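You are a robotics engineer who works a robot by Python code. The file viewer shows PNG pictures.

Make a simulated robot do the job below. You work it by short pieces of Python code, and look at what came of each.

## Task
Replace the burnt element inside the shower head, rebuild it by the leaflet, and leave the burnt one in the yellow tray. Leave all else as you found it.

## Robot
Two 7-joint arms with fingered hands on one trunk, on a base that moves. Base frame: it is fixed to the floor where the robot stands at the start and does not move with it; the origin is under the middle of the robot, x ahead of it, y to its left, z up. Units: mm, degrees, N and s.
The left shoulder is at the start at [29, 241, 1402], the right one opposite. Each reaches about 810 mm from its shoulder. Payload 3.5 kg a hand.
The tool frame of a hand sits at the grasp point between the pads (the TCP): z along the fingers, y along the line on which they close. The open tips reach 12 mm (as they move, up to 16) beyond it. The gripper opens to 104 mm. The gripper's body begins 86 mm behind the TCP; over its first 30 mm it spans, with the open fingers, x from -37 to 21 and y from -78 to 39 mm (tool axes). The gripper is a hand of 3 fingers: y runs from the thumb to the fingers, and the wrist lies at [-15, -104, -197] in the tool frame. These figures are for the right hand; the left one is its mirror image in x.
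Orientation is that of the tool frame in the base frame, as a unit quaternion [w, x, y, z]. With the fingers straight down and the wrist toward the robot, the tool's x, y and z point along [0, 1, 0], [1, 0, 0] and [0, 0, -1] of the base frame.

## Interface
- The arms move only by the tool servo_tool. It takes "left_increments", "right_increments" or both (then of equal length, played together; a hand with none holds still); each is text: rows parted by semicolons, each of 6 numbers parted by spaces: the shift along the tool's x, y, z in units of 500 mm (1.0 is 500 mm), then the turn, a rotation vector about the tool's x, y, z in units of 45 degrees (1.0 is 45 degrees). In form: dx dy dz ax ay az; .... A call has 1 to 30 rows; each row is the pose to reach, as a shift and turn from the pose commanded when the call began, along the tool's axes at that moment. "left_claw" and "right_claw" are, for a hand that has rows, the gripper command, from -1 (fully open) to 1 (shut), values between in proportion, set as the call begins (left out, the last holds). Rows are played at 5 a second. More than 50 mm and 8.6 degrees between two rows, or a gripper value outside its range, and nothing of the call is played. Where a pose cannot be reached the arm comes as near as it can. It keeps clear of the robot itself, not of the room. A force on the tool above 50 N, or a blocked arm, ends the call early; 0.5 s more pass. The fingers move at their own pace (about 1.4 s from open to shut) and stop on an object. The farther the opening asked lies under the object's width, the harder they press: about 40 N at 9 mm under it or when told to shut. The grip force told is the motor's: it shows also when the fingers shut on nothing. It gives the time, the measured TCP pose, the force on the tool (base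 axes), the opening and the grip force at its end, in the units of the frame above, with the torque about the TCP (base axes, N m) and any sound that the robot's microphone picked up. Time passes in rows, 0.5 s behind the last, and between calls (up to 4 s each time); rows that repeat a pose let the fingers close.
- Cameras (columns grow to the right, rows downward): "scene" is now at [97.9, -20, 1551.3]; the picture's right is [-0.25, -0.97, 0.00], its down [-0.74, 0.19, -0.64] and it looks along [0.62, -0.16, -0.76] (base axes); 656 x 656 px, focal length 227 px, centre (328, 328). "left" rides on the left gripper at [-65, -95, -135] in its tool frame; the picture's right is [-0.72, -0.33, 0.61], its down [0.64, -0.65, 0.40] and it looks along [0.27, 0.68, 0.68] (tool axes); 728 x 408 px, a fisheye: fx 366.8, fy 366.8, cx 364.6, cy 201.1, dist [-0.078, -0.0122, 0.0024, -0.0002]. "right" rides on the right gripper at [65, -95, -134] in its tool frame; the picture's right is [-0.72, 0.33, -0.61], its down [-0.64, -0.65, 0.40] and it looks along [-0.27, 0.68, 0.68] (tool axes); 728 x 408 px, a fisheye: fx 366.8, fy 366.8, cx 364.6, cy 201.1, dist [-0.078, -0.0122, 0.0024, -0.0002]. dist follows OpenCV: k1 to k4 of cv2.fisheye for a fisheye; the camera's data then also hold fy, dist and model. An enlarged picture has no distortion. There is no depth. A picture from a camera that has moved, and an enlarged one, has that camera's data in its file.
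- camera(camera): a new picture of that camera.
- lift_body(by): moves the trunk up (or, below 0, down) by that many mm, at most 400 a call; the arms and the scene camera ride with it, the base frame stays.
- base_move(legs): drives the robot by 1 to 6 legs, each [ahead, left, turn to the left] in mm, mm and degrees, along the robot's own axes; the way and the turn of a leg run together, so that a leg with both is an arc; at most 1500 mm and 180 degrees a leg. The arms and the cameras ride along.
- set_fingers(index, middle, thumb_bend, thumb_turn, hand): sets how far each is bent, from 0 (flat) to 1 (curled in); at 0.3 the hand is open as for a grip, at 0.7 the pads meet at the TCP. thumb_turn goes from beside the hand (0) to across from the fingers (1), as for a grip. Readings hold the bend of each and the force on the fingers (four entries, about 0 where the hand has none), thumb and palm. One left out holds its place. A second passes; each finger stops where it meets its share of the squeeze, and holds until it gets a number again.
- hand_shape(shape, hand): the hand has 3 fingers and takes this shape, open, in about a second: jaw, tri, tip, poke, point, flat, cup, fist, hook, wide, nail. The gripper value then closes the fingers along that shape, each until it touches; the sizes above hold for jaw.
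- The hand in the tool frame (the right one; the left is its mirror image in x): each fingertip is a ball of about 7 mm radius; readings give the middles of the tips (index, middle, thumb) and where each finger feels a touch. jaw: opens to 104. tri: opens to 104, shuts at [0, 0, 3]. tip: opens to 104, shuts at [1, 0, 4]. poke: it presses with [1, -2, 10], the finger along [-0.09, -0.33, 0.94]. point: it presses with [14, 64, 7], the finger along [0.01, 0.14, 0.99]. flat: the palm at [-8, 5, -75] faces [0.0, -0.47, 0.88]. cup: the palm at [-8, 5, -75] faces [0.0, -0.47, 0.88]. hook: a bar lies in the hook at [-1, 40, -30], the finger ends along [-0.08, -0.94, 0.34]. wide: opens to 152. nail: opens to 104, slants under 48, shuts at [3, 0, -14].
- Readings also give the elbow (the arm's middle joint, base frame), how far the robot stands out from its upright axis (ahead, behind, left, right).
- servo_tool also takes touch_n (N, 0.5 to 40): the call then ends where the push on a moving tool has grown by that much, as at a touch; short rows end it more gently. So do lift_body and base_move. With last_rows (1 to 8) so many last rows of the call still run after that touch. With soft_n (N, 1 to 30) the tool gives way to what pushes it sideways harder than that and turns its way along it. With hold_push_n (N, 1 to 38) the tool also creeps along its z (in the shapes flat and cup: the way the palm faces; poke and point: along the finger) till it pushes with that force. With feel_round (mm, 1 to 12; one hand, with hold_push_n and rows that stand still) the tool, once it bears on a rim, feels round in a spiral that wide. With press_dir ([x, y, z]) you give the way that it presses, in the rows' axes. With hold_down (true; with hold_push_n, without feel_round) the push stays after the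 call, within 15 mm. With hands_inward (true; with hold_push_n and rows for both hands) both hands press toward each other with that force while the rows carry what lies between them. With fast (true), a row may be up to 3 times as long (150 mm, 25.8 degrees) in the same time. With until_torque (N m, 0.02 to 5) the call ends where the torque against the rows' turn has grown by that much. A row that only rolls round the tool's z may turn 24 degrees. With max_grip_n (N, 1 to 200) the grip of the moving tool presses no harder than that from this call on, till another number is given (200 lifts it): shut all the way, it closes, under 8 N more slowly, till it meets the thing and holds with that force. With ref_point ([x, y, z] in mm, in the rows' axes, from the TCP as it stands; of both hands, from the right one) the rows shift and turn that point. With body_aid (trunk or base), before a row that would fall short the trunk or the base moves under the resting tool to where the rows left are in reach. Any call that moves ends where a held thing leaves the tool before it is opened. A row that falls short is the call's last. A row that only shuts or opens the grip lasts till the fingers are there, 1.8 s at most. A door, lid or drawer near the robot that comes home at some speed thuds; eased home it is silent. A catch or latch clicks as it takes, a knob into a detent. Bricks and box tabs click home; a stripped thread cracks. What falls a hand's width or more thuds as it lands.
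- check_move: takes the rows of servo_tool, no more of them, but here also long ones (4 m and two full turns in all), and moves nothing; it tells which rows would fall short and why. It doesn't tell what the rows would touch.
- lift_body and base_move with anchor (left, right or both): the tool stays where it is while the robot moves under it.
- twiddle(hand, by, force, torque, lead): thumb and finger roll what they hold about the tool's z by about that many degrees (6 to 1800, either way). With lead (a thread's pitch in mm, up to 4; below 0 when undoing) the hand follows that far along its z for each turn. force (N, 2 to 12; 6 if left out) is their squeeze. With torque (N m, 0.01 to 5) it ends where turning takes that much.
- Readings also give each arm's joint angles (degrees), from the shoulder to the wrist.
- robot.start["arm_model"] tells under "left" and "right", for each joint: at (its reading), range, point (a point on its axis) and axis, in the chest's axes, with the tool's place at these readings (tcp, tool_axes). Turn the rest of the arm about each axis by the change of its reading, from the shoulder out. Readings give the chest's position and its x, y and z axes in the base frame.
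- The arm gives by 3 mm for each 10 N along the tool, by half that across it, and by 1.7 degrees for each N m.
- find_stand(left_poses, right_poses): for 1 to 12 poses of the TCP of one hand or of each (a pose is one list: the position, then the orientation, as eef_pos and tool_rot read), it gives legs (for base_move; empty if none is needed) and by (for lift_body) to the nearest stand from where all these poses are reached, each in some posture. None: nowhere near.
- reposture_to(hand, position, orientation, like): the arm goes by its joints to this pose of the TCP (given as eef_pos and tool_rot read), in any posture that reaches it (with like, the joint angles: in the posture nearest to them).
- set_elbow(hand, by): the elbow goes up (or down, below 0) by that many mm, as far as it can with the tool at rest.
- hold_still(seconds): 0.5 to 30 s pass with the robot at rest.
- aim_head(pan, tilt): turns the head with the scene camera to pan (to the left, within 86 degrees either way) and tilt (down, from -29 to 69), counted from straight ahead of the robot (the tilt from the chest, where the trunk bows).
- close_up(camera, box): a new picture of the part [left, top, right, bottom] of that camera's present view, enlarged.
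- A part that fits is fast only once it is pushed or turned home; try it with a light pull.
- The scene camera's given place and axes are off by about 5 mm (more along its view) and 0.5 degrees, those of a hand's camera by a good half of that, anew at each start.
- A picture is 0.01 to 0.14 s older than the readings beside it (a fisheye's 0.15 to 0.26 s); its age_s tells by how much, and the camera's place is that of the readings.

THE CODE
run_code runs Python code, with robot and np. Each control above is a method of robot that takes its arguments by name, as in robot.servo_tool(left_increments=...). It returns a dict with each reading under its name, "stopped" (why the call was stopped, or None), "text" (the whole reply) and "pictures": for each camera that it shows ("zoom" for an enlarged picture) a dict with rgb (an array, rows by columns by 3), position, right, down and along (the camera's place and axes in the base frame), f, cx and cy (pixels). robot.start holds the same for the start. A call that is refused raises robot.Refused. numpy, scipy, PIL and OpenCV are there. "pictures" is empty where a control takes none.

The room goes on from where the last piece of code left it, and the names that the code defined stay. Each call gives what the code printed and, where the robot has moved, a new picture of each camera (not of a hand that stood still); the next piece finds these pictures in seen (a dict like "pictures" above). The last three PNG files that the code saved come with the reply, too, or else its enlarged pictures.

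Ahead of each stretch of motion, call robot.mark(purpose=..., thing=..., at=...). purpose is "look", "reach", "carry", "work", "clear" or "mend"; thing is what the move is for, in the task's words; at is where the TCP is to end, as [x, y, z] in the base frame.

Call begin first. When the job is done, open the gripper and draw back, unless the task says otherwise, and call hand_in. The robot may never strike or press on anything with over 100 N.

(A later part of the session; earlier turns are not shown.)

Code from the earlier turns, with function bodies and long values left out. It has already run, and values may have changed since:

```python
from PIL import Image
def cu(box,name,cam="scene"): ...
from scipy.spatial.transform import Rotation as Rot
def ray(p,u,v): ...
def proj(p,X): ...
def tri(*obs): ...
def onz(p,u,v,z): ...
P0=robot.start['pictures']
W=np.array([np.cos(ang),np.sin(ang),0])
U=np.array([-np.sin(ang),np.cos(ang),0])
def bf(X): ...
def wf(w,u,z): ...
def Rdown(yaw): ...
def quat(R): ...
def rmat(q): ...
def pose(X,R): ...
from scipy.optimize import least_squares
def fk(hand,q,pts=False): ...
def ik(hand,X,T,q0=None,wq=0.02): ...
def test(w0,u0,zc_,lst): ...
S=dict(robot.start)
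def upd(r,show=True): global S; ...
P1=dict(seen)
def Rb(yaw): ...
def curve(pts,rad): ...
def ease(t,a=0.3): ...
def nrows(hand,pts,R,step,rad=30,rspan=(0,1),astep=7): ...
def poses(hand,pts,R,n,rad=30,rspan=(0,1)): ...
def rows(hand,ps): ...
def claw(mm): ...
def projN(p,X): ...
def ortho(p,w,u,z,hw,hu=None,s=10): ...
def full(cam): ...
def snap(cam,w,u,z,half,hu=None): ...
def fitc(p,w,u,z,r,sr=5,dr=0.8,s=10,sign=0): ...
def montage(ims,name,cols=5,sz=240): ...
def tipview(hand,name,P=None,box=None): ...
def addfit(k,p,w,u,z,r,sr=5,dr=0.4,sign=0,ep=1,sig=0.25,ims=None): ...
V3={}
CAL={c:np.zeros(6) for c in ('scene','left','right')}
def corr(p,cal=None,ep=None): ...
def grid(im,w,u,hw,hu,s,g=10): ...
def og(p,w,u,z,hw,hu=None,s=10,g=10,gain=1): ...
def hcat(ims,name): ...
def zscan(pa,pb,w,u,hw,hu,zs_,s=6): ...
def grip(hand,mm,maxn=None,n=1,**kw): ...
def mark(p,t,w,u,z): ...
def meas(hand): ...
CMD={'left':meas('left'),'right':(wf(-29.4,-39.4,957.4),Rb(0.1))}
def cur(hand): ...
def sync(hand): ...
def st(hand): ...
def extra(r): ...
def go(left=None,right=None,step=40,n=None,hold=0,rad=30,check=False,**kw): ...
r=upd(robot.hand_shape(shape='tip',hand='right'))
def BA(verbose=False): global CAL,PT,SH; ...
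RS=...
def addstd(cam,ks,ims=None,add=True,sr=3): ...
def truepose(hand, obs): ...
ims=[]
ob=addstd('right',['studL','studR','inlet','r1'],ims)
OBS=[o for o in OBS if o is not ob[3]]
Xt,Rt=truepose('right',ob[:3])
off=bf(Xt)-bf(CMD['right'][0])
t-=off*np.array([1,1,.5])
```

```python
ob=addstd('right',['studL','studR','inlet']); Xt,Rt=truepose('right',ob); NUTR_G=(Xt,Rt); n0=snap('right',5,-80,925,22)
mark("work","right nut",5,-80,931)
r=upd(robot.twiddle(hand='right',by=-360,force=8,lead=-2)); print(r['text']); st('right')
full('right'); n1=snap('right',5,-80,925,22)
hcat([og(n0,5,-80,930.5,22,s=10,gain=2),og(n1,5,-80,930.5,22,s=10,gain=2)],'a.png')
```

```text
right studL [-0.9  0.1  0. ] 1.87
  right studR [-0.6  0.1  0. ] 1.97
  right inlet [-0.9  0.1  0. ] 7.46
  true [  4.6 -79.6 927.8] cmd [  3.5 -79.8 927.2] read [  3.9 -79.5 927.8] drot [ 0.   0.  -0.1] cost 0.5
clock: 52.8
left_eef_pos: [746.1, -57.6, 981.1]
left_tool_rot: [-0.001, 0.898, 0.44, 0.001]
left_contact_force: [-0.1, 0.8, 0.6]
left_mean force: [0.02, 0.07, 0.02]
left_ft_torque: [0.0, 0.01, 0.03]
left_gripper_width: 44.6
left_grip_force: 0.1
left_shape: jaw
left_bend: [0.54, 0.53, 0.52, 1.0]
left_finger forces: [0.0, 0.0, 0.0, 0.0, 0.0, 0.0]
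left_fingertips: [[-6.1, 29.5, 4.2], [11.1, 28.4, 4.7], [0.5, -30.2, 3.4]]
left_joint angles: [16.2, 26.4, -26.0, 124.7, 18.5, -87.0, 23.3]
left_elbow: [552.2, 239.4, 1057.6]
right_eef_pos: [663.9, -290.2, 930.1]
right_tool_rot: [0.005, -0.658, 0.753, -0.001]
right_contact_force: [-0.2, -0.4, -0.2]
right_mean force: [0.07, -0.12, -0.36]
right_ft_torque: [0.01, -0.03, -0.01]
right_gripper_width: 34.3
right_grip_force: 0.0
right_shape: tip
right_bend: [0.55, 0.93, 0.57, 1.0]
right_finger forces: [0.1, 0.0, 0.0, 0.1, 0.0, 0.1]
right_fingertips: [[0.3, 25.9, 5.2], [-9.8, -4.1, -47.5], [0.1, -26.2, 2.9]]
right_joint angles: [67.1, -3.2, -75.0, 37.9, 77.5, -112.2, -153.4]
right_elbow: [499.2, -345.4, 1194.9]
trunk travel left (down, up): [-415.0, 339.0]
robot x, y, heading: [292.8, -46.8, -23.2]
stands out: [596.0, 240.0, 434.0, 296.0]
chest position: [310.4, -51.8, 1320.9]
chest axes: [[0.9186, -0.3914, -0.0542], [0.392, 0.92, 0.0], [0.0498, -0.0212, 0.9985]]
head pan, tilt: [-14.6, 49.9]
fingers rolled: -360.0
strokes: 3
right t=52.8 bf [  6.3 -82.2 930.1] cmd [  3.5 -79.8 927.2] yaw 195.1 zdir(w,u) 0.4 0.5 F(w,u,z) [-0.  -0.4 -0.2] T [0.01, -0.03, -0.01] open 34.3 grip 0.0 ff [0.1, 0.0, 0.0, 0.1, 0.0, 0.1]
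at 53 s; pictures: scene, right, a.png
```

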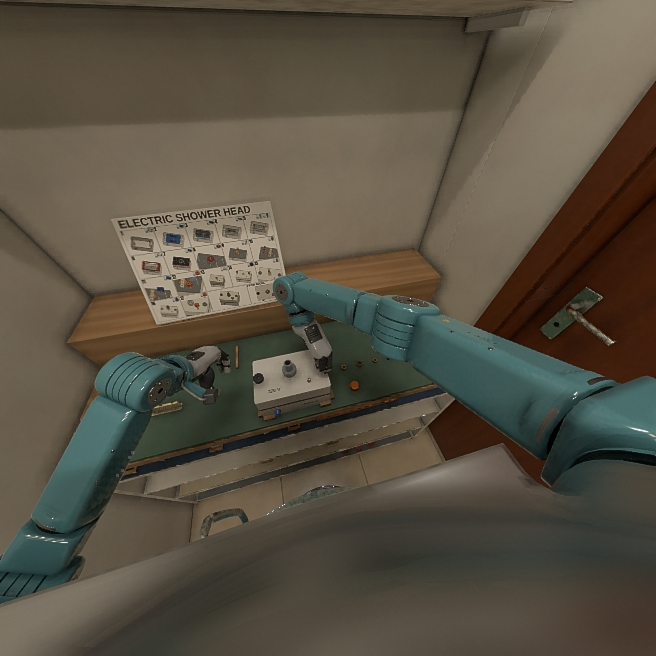

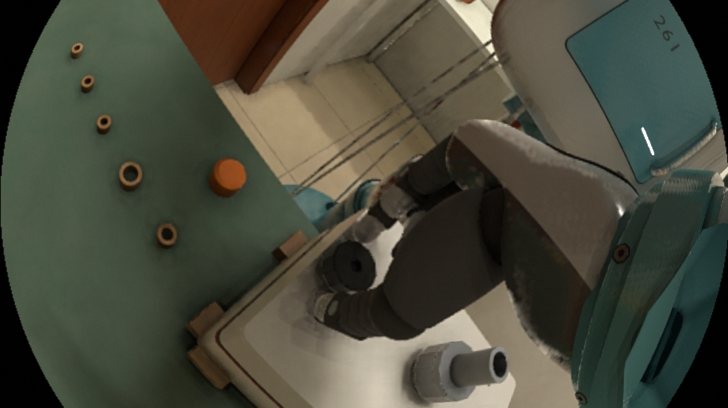

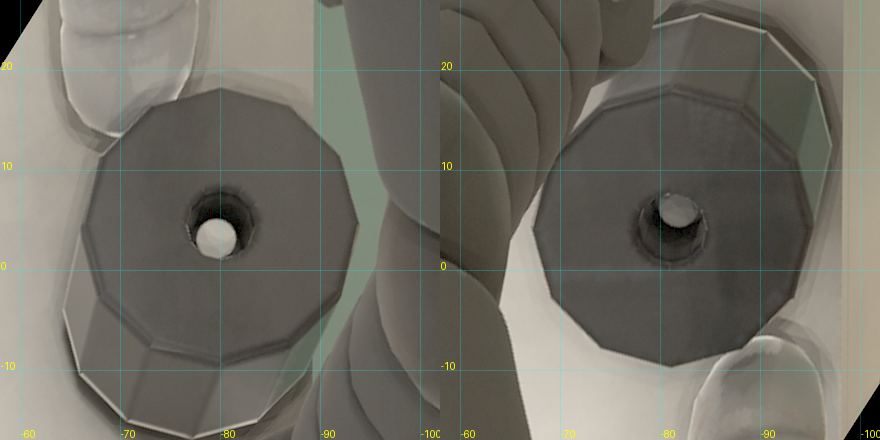

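```python
sync('right')
ims=[]; ob=addstd('right',['studR','inlet','r1','r2','r3','r4','r5'],ims,sr=4); montage(ims,'a.png',8,140)
BA(True); Xt,Rt=truepose('right',ob)
full('left'); nl=snap('left',5,-80,925,22); Image.fromarray(nl['rgb']).save('b.png')
cu([300,220,400,320],'c.png','right')
```

```text
right studR [-0.2 -1.2  0. ] 1.74
  right inlet [-0.9  0.3  0. ] 7.55
  right r1 [ 1.1 -1.4  0. ] 4.83
  right r2 [ 2.5 -1.4  0. ] 6.76
  right r3 [ 2.6 -1.4  0. ] 3.78
  right r4 [ 2.6 -1.3  0. ] 3.77
  right r5 [ 2.7 -1.1  0. ] 3.78
cost 67.2 ep [0.03 0.01 0.08]
scene [-2.92 -1.29 -9.19  0.25 -0.02  0.02] sd [1.46 1.65 1.54 0.13 0.12 0.13]
left [ 2.13  0.73  6.09  0.12 -0.28 -0.13] sd [0.6  0.65 0.97 0.14 0.13 0.11]
right [-1.02 -0.66 -8.94 -0.41  0.05  0.11] sd [0.53 0.51 0.79 0.12 0.11 0.11]
{'inlet': array([  5.78,   5.52, 969.53]), 'r1': array([  37.55, -165.58,  824.05]), 'r2': array([  36.58, -220.39,  825.05]), 'r3': array([  36.28, -275.19,  823.24]), 'r4': array([  35.97, -325.07,  823.33]), 'r5': array([  35.58, -374.79,  823.46]), 'studL': array([  6.42,  90.  , 928.16]), 'studR': array([  4.9 , -80.11, 929.15])}
('inlet', 'left', 0, array([-0.34, -0.04]))
('tip', 'left', 1, array([ 0.3, -0.6]))
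('tip', 'left', 1, array([0.51, 0.45]))
('tip', 'left', 1, array([-1.05,  1.46]))
('tip', 'right', 1, array([-0.42, -0.18]))
('tip', 'right', 1, array([-0.41,  0.11]))
('tip', 'right', 1, array([0.39, 0.13]))
('studR', 'right', 1, array([-0.32, -0.22]))
('inlet', 'right', 1, array([-0.78,  0.09]))
('studR', 'right', 1, array([0.21, 0.32]))
('studR', 'right', 1, array([-0.2 ,  0.53]))
('inlet', 'right', 1, array([-0.87, -0.29]))
('r1', 'right', 1, array([-0.02,  0.39]))
('r2', 'right', 1, array([0.75, 0.  ]))
('r3', 'right', 1, array([0.41, 0.04]))
left [-0.03 -0.   -0.03  0.06 -0.01 -0.03]
left [-0.02  0.03  0.1  -0.07 -0.12  0.07]
left [-0.07  0.03  0.05 -0.05 -0.11 -0.01]
left [ 0.15 -0.1  -0.09  0.11  0.24 -0.06]
right [ 0.04 -0.02 -0.01  0.05  0.07  0.07]
right [-0.12 -0.12 -0.1   0.01 -0.06 -0.  ]
right [ 0.07 -0.07  0.05  0.05  0.1   0.04]
right [ 0.06  0.11 -0.03 -0.25  0.08 -0.07]
right [ 0.04  0.02 -0.12  0.01 -0.04 -0.03]
right [-0.18  0.07  0.05  0.04 -0.31 -0.14]
right [-0.04 -0.04  0.02  0.11 -0.09  0.01]
right [-0.    0.13  0.32 -0.12  0.28  0.16]
scene [-0.01 -0.    0.01  0.01 -0.01 -0.  ]
scene [-0.  0. -0. -0. -0. -0.]
scene [-0.   -0.01 -0.02  0.    0.01  0.  ]
scene [-0.   -0.   -0.01 -0.    0.    0.  ]
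  true [  5.3 -80.9 929.1] cmd [  6.3 -82.2 930.1] read [  6.3 -82.2 930.1] drot [-0.1  0.1 -0.2] cost 8.3
at 53 s; pictures: a.png, b.png, c.png
```

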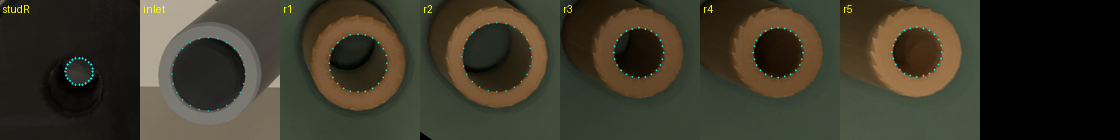

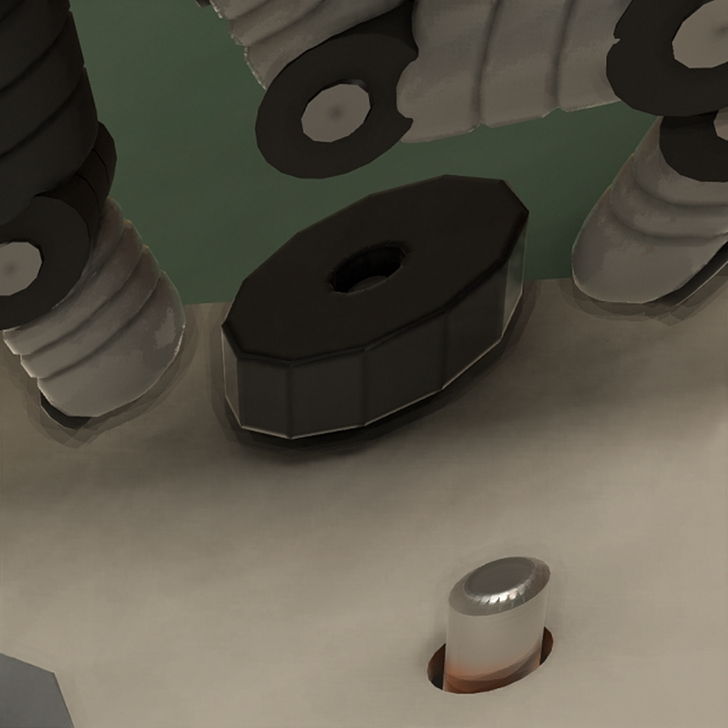

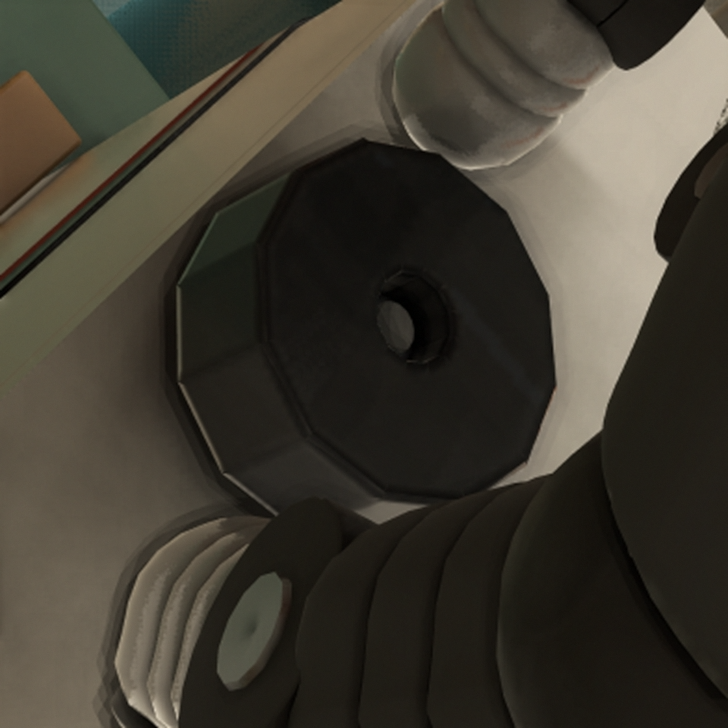

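```python
OBS=[o for o in OBS if o is not ob[0]]
def brief(r,hand):
    extra(r); sync(hand); st(hand); print('  tips',S[hand+'_fingertips'],'joints',S[hand+'_joint angles'])
mark("work","right nut",5,-80,934)
r=upd(robot.twiddle(hand='right',by=-720,force=8,lead=-1.25)); brief(r,'right')
full('left'); nl=snap('left',5,-80,925,22); Image.fromarray(nl['rgb']).save('b.png')
cu([300,220,400,320],'c.png','right')
```

```text
> fingers rolled: -720.0
  > strokes: 5
right t=111.8 bf [  6.1 -81.6 934.4] cmd [  6.1 -81.6 934.4] yaw 195.4 zdir(w,u) -0.3 0.5 F(w,u,z) [-0.  -0.7 -0.1] T [0.01, 0.03, -0.02] open 26.7 grip 0.1 ff [0.1, 0.0, 0.1, 0.1, 0.0, 0.0]
  tips [[0.1, 20.5, 4.6], [-7.9, -2.1, -58.7], [0.5, -20.6, 2.8]] joints [66.5, -3.8, -72.0, 37.5, 74.5, -113.9, -154.0]
at 112 s; pictures: scene, right, b.png, c.png
```

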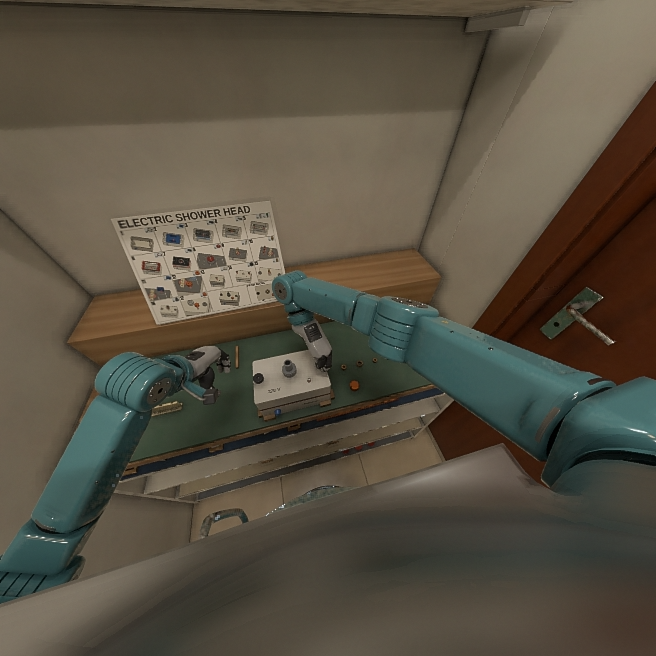

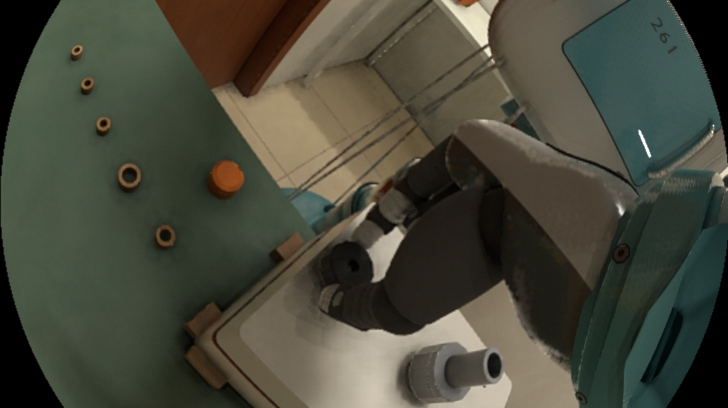

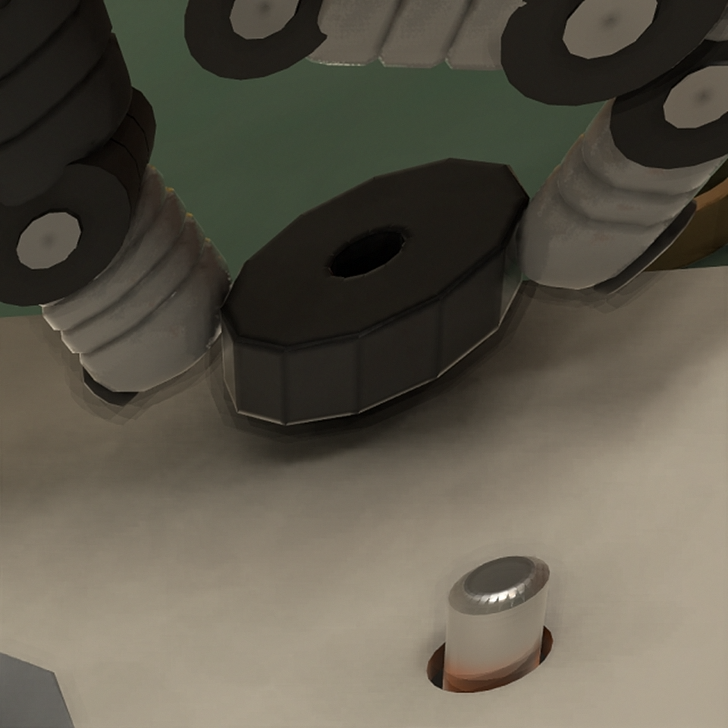

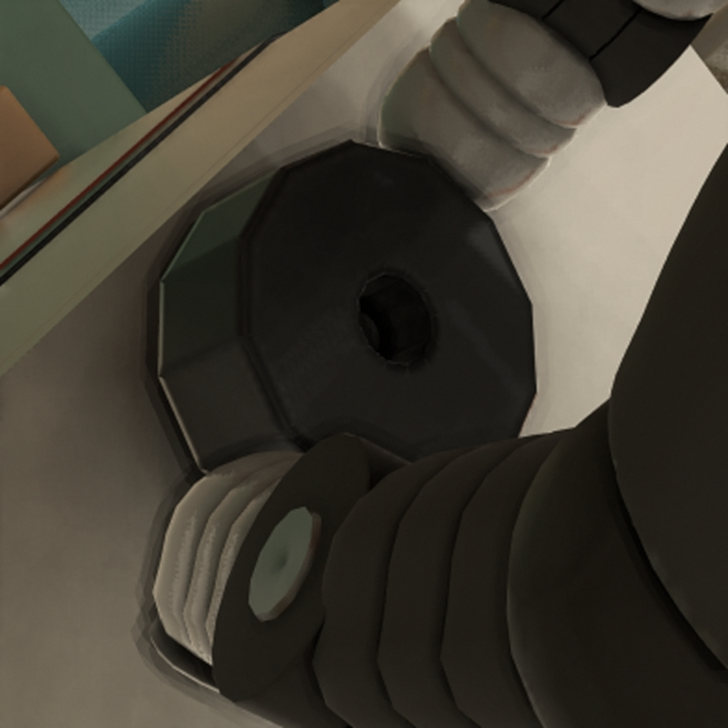

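```python
q=corr(nl)
def zat(q,px,py,w,u):
    o,d=ray(q,px,py); t=((wf(w,u,0)-o)[:2]@d[:2])/(d[:2]@d[:2]); X=o+t*d; return bf(X)
print('hole after 1 turn',zat(q,368,267,4.9,-80.1),'after 3',zat(q,368,253,4.9,-80.1))
print('edge',zat(q,287,365,4.9,-66.1),zat(q,289,437,4.9,-66.1),zat(q,286,346,4.9,-66.1),zat(q,287,423,4.9,-66.1))
p=V3['left','studR']; hcat([og(p,5,-80,930.5,20,s=9,gain=2),og(nl,5,-80,933.5,20,s=9,gain=2),og(nl,5,-80,934.5,20,s=9,gain=2)],'a.png')
```

```text
hole after 1 turn [  4.6 -80.3 934.4] after 3 [  4.6 -80.3 936.3]
edge [  4.9 -66.1 934.3] [  4.9 -66.1 923.7] [  4.9 -66.1 937. ] [  5.  -66.  925.9]
at 112 s; pictures: a.png
```

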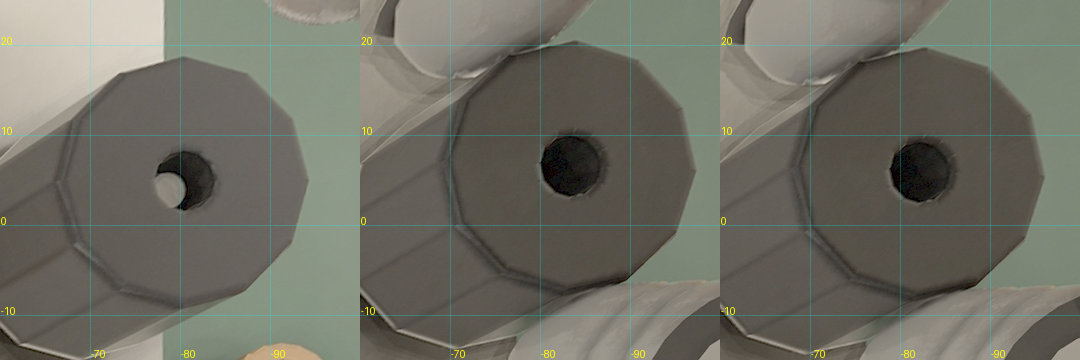

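```python
n2=dict(nl); 
for k in ('position','right','down','along'): n2[k]=p[k]
print(p['position'],nl['position'])
q=corr(n2); print('hole after 1 turn',zat(q,368,267,4.9,-80.1),'after 3',zat(q,368,253,4.9,-80.1))
X,r_,I=fitc(corr(p),5,-80.5,930.5,3.2,2,0.3,sign=1); uv=projN(corr(p),wf(*X)); print('before',zat(corr(p),*uv,4.9,-80.1))
hcat([og(p,5,-80,915,30,s=6,gain=2),og(n2,5,-80,915,30,s=6,gain=2),I],'a.png')
```

```text
[ 630.5  -49.2 1116.7] [ 631.   -49.2 1117.2]
hole after 1 turn [  4.9 -80.1 933.3] after 3 [  5.  -80.1 935.2]
before [  4.7 -80.2 930.8]
at 112 s; pictures: a.png
```

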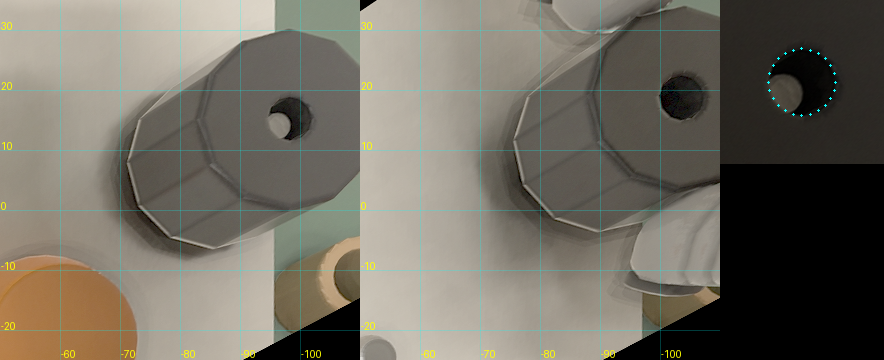

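```python
grip('right',0,10,n=1)
X,R=CMD['right']; mark("work","right nut",*bf(X+[0,0,22]))
r=go(right=dict(pts=[X+[0,0,22]]),n=6,touch_n=5); print(S['right_fingertips'])
full('left'); nl=snap('left',5,-80,935,28); Image.fromarray(nl['rgb']).save('b.png')
cu([300,220,400,320],'c.png','right')
```

```text
> right_touch: [[0.2, 14.5, 3.7], -, [-1.1, -13.3, 3.5]]
right t=112.5 bf [  6.3 -81.4 934.4] cmd [  6.1 -81.6 934.4] yaw 195.4 zdir(w,u) -0.3 0.5 F(w,u,z) [0.1 1.1 0.2] T [-0.03, -0.02, -0.01] open 23.8 grip 10.0 ff [5.2, 0.0, 0.1, 0.1, 5.8, 0.1]
  tips [[0.5, 19.1, 4.9], [-9.4, -4.2, -49.5], [-0.2, -18.7, 2.8]]
STOPPED: stopped in row 3 (right hand): the force on the tool changed by as much as was asked; the commanded pose now lies on the row's line, as far along as the tool got
  > right_touch: [[1.1, 14.0, 5.1], -, [-0.1, -13.2, 3.5]]
  > stopped in row 3 (right hand): the force on the tool changed by as much as was asked; the commanded pose now lies on the row's line, as far along as the tool got
right t=113.7 bf [  6.1 -81.4 934.8] cmd [  6.1 -81.6 934.8] yaw 195.4 zdir(w,u) -0.3 0.5 F(w,u,z) [ 0.   0.2 -1.1] T [0.02, -0.04, -0.01] open 23.0 grip 10.7 ff [8.4, 0.0, 0.0, 0.0, 9.7, 0.0]
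[[1.9, 19.2, 4.3], [-9.5, -3.9, -58.2], [-0.2, -18.7, 2.8]]
at 114 s; pictures: scene, right, b.png, c.png
```

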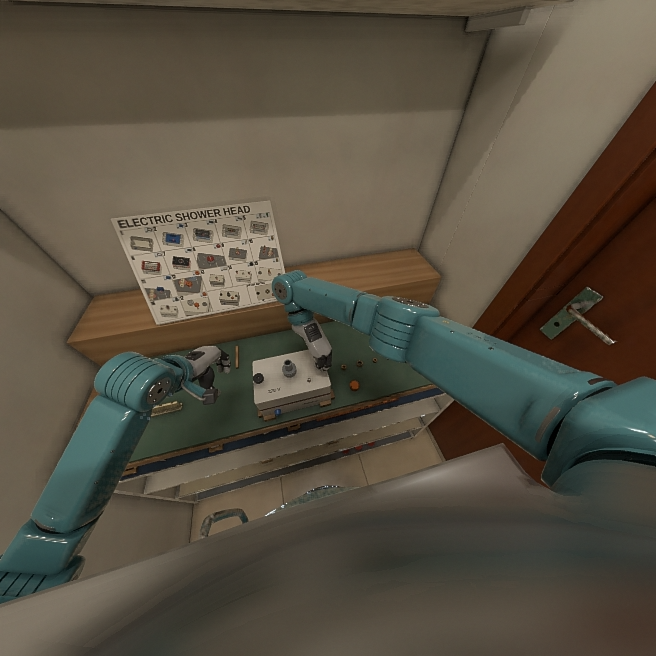

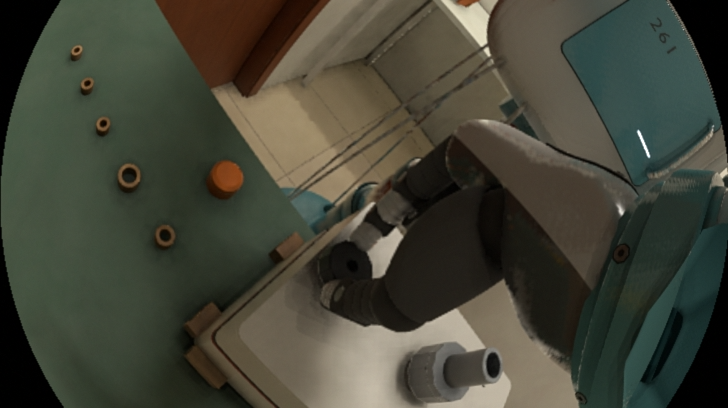

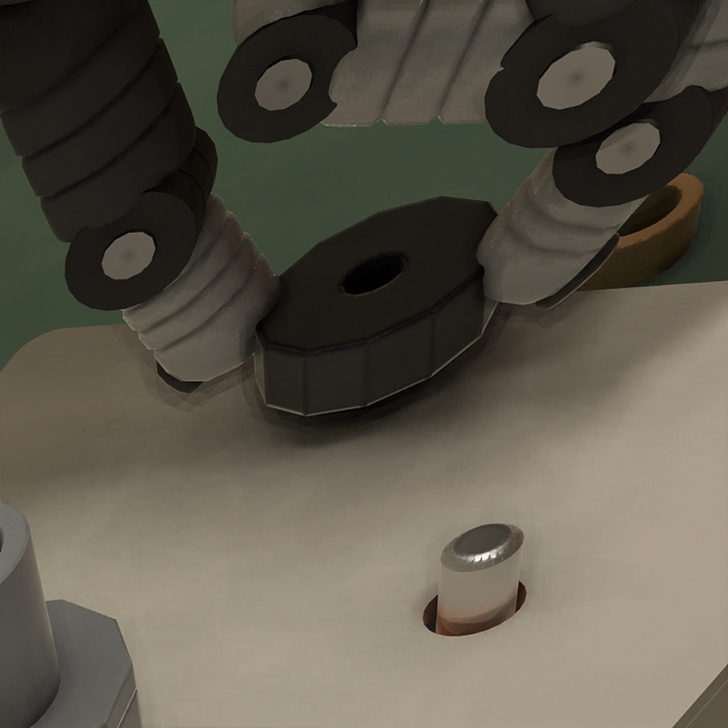

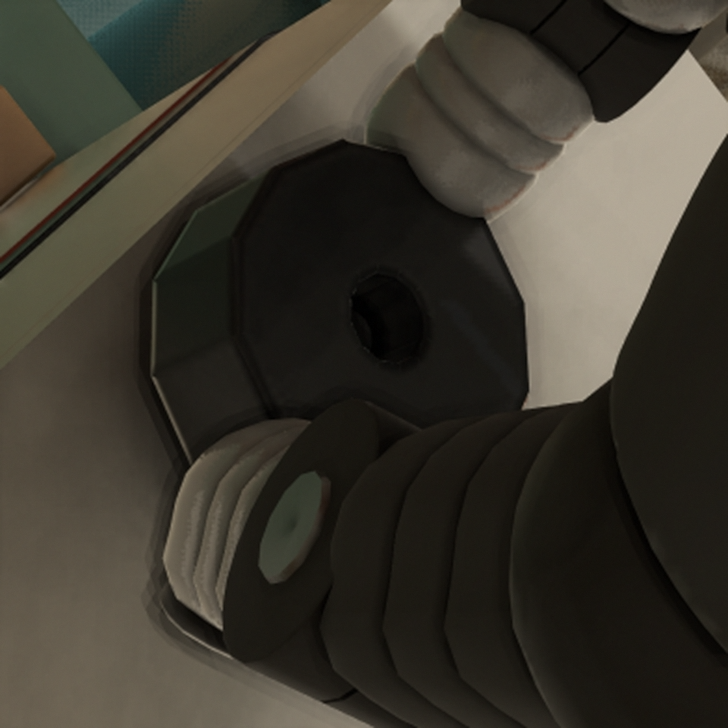

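```python
X,R=CMD['right']; mark("work","right nut",5,-80,935)
go(right=dict(pts=[X+[0,0,0],X+[0,0,-3.2]-0.7*W+0.8*U],mm=36),n=4)
r=upd(robot.twiddle(hand='right',by=-1080,force=8,lead=-1.0)); brief(r,'right')
full('left'); nl=snap('left',5,-80,935,28); Image.fromarray(nl['rgb']).save('b.png')
cu([300,220,400,320],'c.png','right')
```

```text
right t=115.7 bf [  5.  -79.5 932.5] cmd [  5.4 -80.8 931.6] yaw 195.4 zdir(w,u) -0.2 0.5 F(w,u,z) [ 0.1 -0.7  0.7] T [-0.02, 0.04, 0.03] open 34.7 grip 0.1 ff [0.0, 0.1, 0.1, 0.0, 0.0, 0.0]
STOPPED: it has come off its thread and is still held
  > right_touch: [[-0.2, 12.7, 4.2], -, [-0.2, -14.3, 2.7]]
  > fingers rolled: -550.0
  > strokes: 4
  > stopped: it has come off its thread and is still held
right t=160.6 bf [  5.4 -79.6 939.4] cmd [  5.4 -79.6 939.4] yaw -154.5 zdir(w,u) -0.3 0.4 F(w,u,z) [-0.1 -0.7 -0.1] T [-0.04, -0.02, 0.05] open 22.4 grip 8.2 ff [7.6, 0.0, 0.0, 0.0, 7.5, 0.0]
  tips [[-0.2, 17.5, 3.6], [-7.9, -0.9, -57.9], [0.9, -19.8, 2.9]] joints [69.8, -3.6, -82.3, 40.4, 80.6, -113.1, -159.8]
at 161 s; pictures: scene, right, b.png, c.png
```

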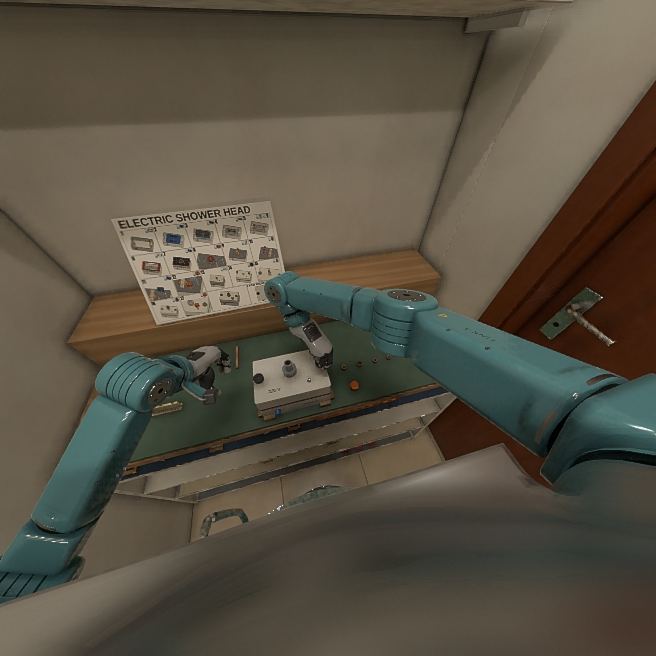

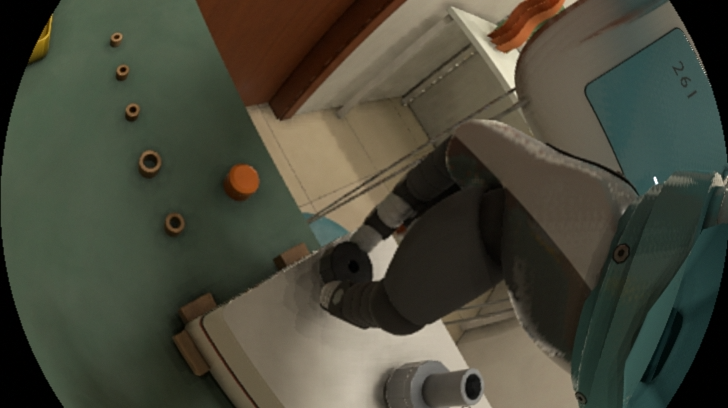

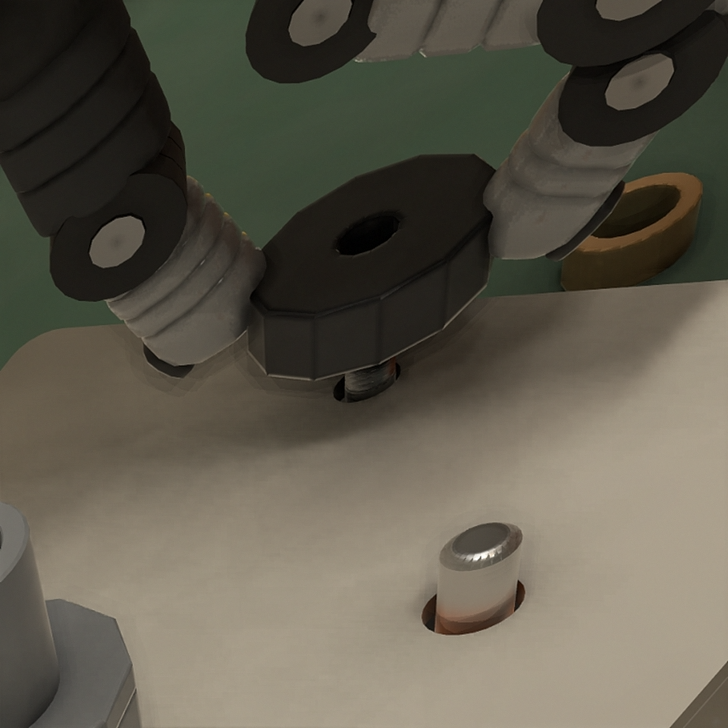

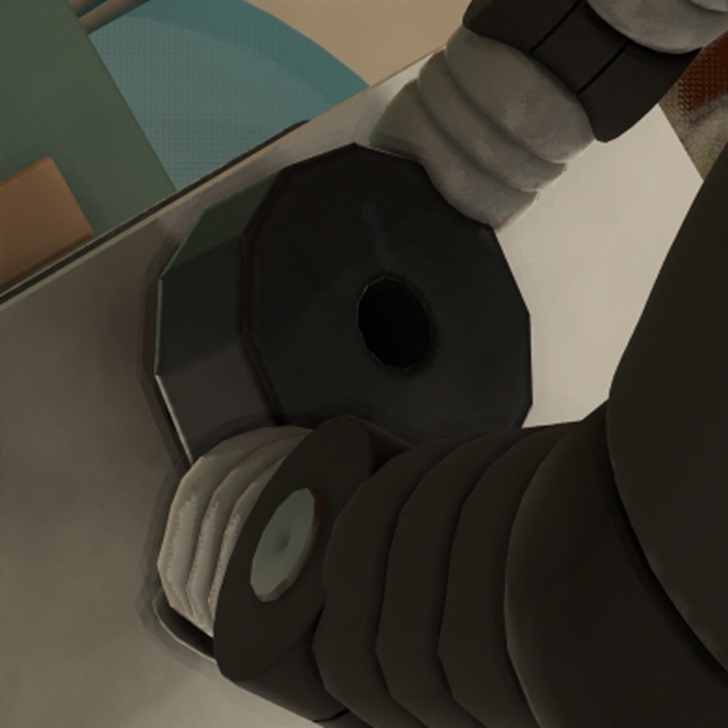

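```python
def ease(t,a=0.22):
    t=np.asarray(t,float); v=1/(1-a)
    return np.where(t<a,v*t*t/(2*a),np.where(t>1-a,1-v*(1-t)**2/(2*a),v*(t-a/2)))
def nrows(hand,pts,R,step,rad=30,rspan=(0,1),astep=8.2):
    X0,R0=cur(hand); c,s=curve([X0]+list(pts),rad)
    a=0 if R is None else np.degrees(np.linalg.norm(Rot.from_matrix(R0.T@R).as_rotvec()))
    return int(max(2,np.ceil(s[-1]/step/0.78),np.ceil(a/astep/0.78/(rspan[1]-rspan[0]))))
X,R=CMD['right']; b=bf(X)
D=dict(pts=[wf(b[0],b[1],975),wf(-35,-245,950),wf(-35,-245,832)],R=Rb(45),rspan=(0.04,0.9))
go(right=D,check=True)
mark("carry","right nut",-35,-245,824)
go(right=D,rad=35)
go(right=dict(pts=[wf(-35,-245,820)]),n=5,touch_n=2)
```

```text
30 every row is in reach
right fingertips at the last pose, as now bent (base frame): [[580.0, -419.0, 828.0], [564.0, -434.0, 890.0], [545.0, -432.0, 829.0]]
  > right_touch: [[-0.3, 13.0, 3.9], -, [-0.6, -14.5, 3.3]]
right t=166.8 bf [ -33.8 -246.4  833. ] cmd [ -35. -245.  832.] yaw 45.3 zdir(w,u) 0.3 0.2 F(w,u,z) [-0.1  0.1 -0.4] T [-0.01, 0.01, 0.01] open 20.8 grip 10.0 ff [9.8, 0.0, 0.1, 0.0, 9.8, 0.0]
STOPPED: stopped in row 4 (right hand): the force on the tool changed by as much as was asked; the commanded pose now lies on the row's line, as far along as the tool got
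  > right_touch: [[-0.4, 14.1, 3.8], -, [0.2, -13.1, 2.8]]
  > stopped in row 4 (right hand): the force on the tool changed by as much as was asked; the commanded pose now lies on the row's line, as far along as the tool got
right t=168.1 bf [ -33.1 -247.5  828.6] cmd [ -33.1 -247.5  828.6] yaw 45.3 zdir(w,u) 0.3 0.2 F(w,u,z) [-0.   0.1  1. ] T [0.01, 0.02, 0.03] open 21.0 grip 9.6 ff [9.2, 0.0, 0.0, 0.0, 9.6, 0.0]
at 168 s; pictures: scene, right
```

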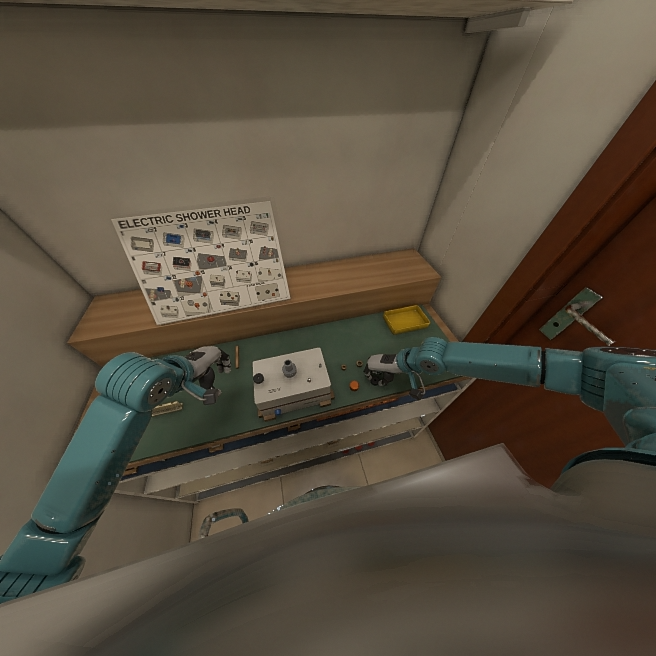

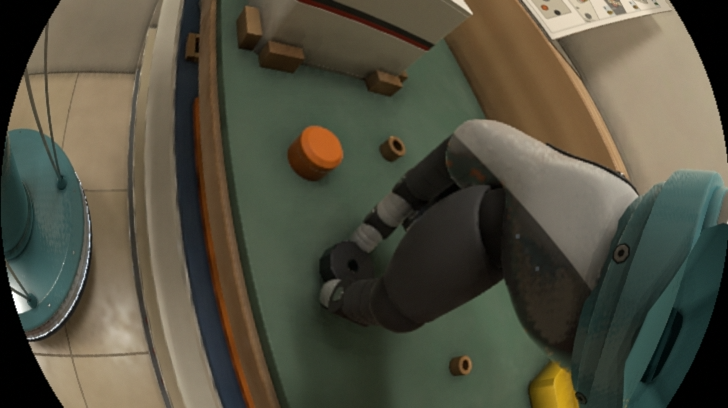

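```python
print(bf(S['right_elbow']),S['stands out'],S['right_joint angles'])
NUTR_P=CMD['right']
mark("clear","right nut",-35,-245,900)
grip('right',42)
mark("reach","left nut",6.4,90,960)
r=upd(robot.hand_shape(shape='tip',hand='left')); extra(r)
go(left=dict(pts=[wf(6.4,90,962)],R=Rb(-15),mm=42),right=dict(pts=[wf(-33,-247,900),wf(-25,-220,985)],R=Rb(15),rspan=(0.25,1)))
print(bf(S['right_elbow']),S['stands out'],S['right_joint angles'])
ims=[]; ob=addstd('left',['studL','inlet'],ims); montage(ims,'a.png',8,140); Xt,Rt=truepose('left',ob)
```

```text
[-285.1 -483.3 1172.4] [489.0, 240.0, 434.0, 550.0] [38.3, 57.7, -76.6, 97.0, 56.2, -24.0, -1.3]
right t=169.8 bf [ -32.9 -247.3  828.3] cmd [ -33.1 -247.5  828.6] yaw 45.3 zdir(w,u) 0.3 0.2 F(w,u,z) [ 0.9 -0.2  0.7] T [-0.01, 0.01, -0.02] open 39.9 grip 0.1 ff [0.0, 0.0, 0.0, 0.1, 0.0, 0.1]
  tips [[0.4, 27.9, 4.4], [-8.9, -3.5, -46.7], [-0.4, -28.5, 3.0]]
left t=172.7 bf [  6.5  90.8 962.1] cmd [  6.4  90.  962. ] yaw -15.0 zdir(w,u) -0.1 0.2 F(w,u,z) [ 0.6 -0.3 -0.3] T [-0.01, 0.02, 0.0] open 42.5 grip 0.1 ff [0.1, 0.0, 0.0, 0.0, 0.0, 0.0]
right t=172.7 bf [ -27.1 -218.7  985.8] cmd [ -25. -220.  985.] yaw 14.9 zdir(w,u) 0.0 0.4 F(w,u,z) [-0.5  0.6 -0.3] T [0.01, -0.02, 0.06] open 39.9 grip 0.0 ff [0.0, 0.1, 0.0, 0.1, 0.0, 0.1]
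[-286.  -490.8 1190.6] [487.0, 240.0, 373.0, 561.0] [38.1, 60.4, -57.8, 128.8, 32.0, -65.9, 51.3]
  left studL [ 0.5 -1.7  0. ] 1.97
  left inlet [ 0.5 -1.   0. ] 7.46
  true [  5.5  92.2 962.7] cmd [  6.4  90.  962. ] read [  6.5  90.8 962.1] drot [ 0. -0. -0.] cost 2.0
at 173 s; pictures: scene, right, left, a.png
```

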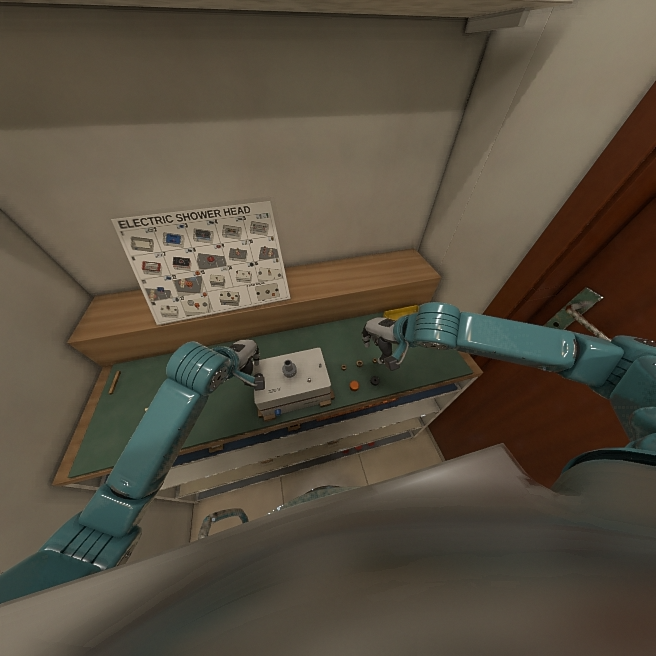

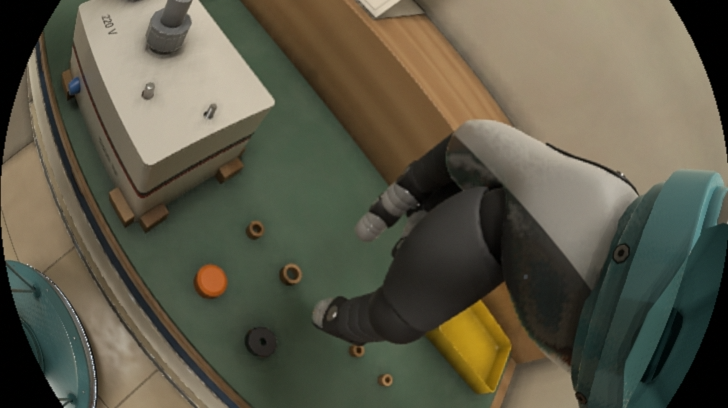

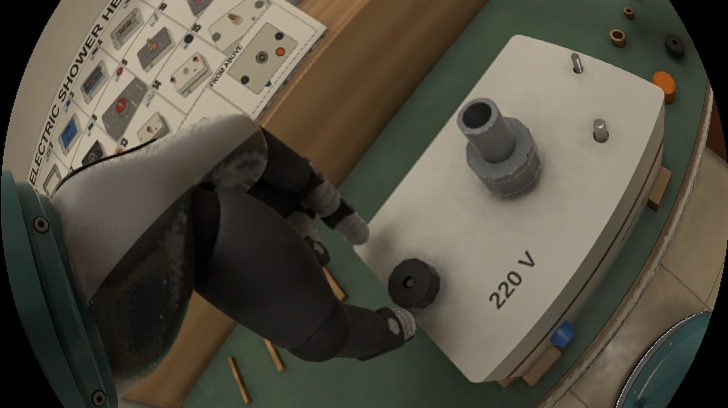

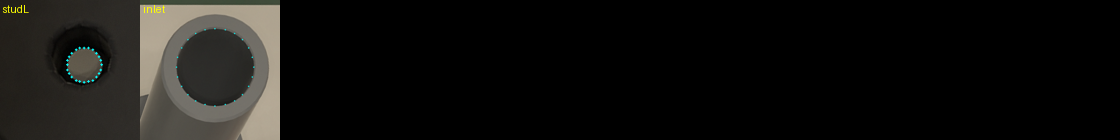

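```python
for k,o in dict(hroot=[(P0['scene'],582,322),(P1['scene'],544,327),(seen['scene'],573,309)],htip=[(P0['scene'],598,351),(P1['scene'],576,358)]).items(): print(k,bf(tri(*o)[0]),tri(*o)[1])
mark("reach","left nut",6.4,90,928)
go(left=dict(pts=[wf(7.1,88.2,948),wf(7.1,88.2,927.4)],mm=40),n=4)
ob=addstd('left',['studL','inlet']); Xt,Rt=truepose('left',ob); print(S['left_fingertips'])
cu([340,200,480,340],'a.png','left')
```

```text
hroot [ -91.7 -705.9 1069.4] [1.4, 0.6, 1.8]
htip [-196.8 -687.5 1072.8] [2.5, 2.5]
left t=173.9 bf [  5.8  90.9 928.3] cmd [  7.1  88.2 927.4] yaw -15.0 zdir(w,u) -0.0 0.2 F(w,u,z) [ 0.8 -0.2  0.5] T [0.01, 0.0, 0.01] open 41.2 grip 0.0 ff [0.2, 0.0, 0.0, 0.0, 0.0, 0.0]
  left studL [ 0.1 -0.2  0. ] 1.97
  left inlet [-0.1  0.3  0. ] 7.44
  true [  5.3  90.9 928.8] cmd [  7.1  88.2 927.4] read [  5.8  90.9 928.3] drot [ 0. -0. -0.] cost 0.5
[[-0.9, 25.9, 4.1], [8.0, -4.3, -47.0], [0.1, -27.8, 2.8]]
at 174 s; pictures: scene, left, a.png
```

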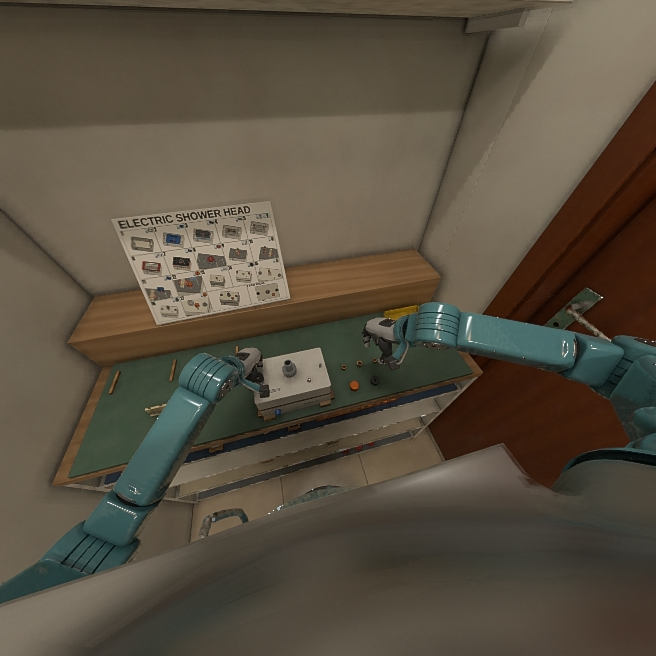

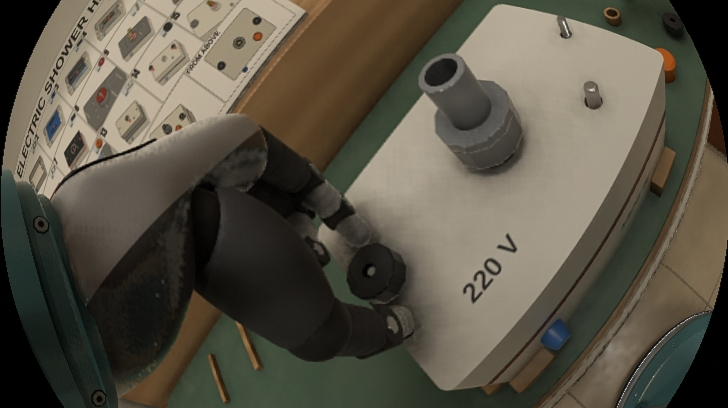

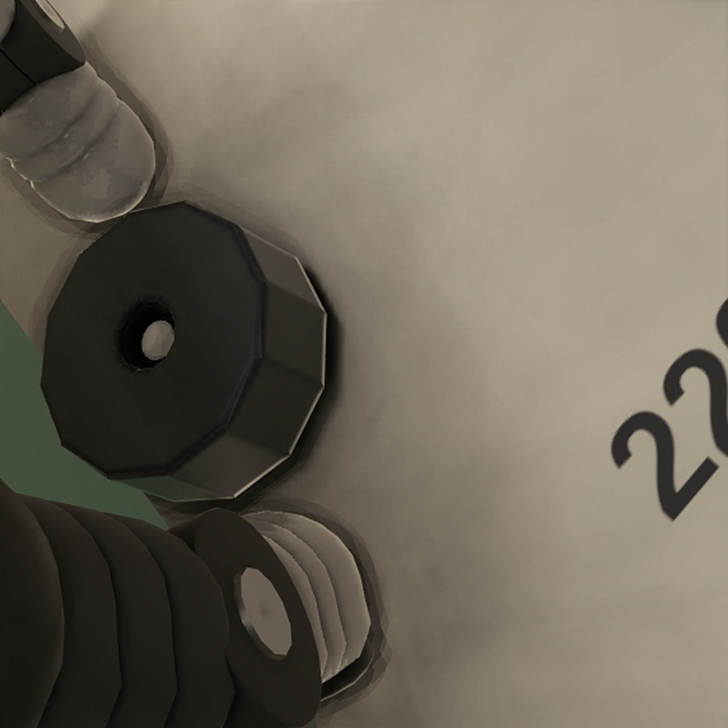

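```python
mark("work","left nut",6.4,90,938)
r=upd(robot.twiddle(hand='left',by=-1800,force=8,lead=-0.9)); brief(r,'left')
cu([330,210,430,310],'a.png','left')
```

```text
> fingers rolled: -930.0
  > strokes: 6
left t=248.9 bf [  5.7  88.  932.4] cmd [  5.7  88.  932.4] yaw 15.4 zdir(w,u) 0.0 -1.0 F(w,u,z) [ 0.4  0.6 -0.7] T [0.03, 0.0, -0.02] open 32.9 grip 0.1 ff [0.1, 0.0, 0.1, 0.1, 0.0, 0.0]
  tips [[-0.6, 23.7, 3.8], [8.0, -4.3, -47.0], [0.2, -25.0, 3.0]] joints [18.8, 7.8, -40.2, 108.9, -13.8, -94.0, 53.6]
at 249 s; pictures: scene, left, a.png
```

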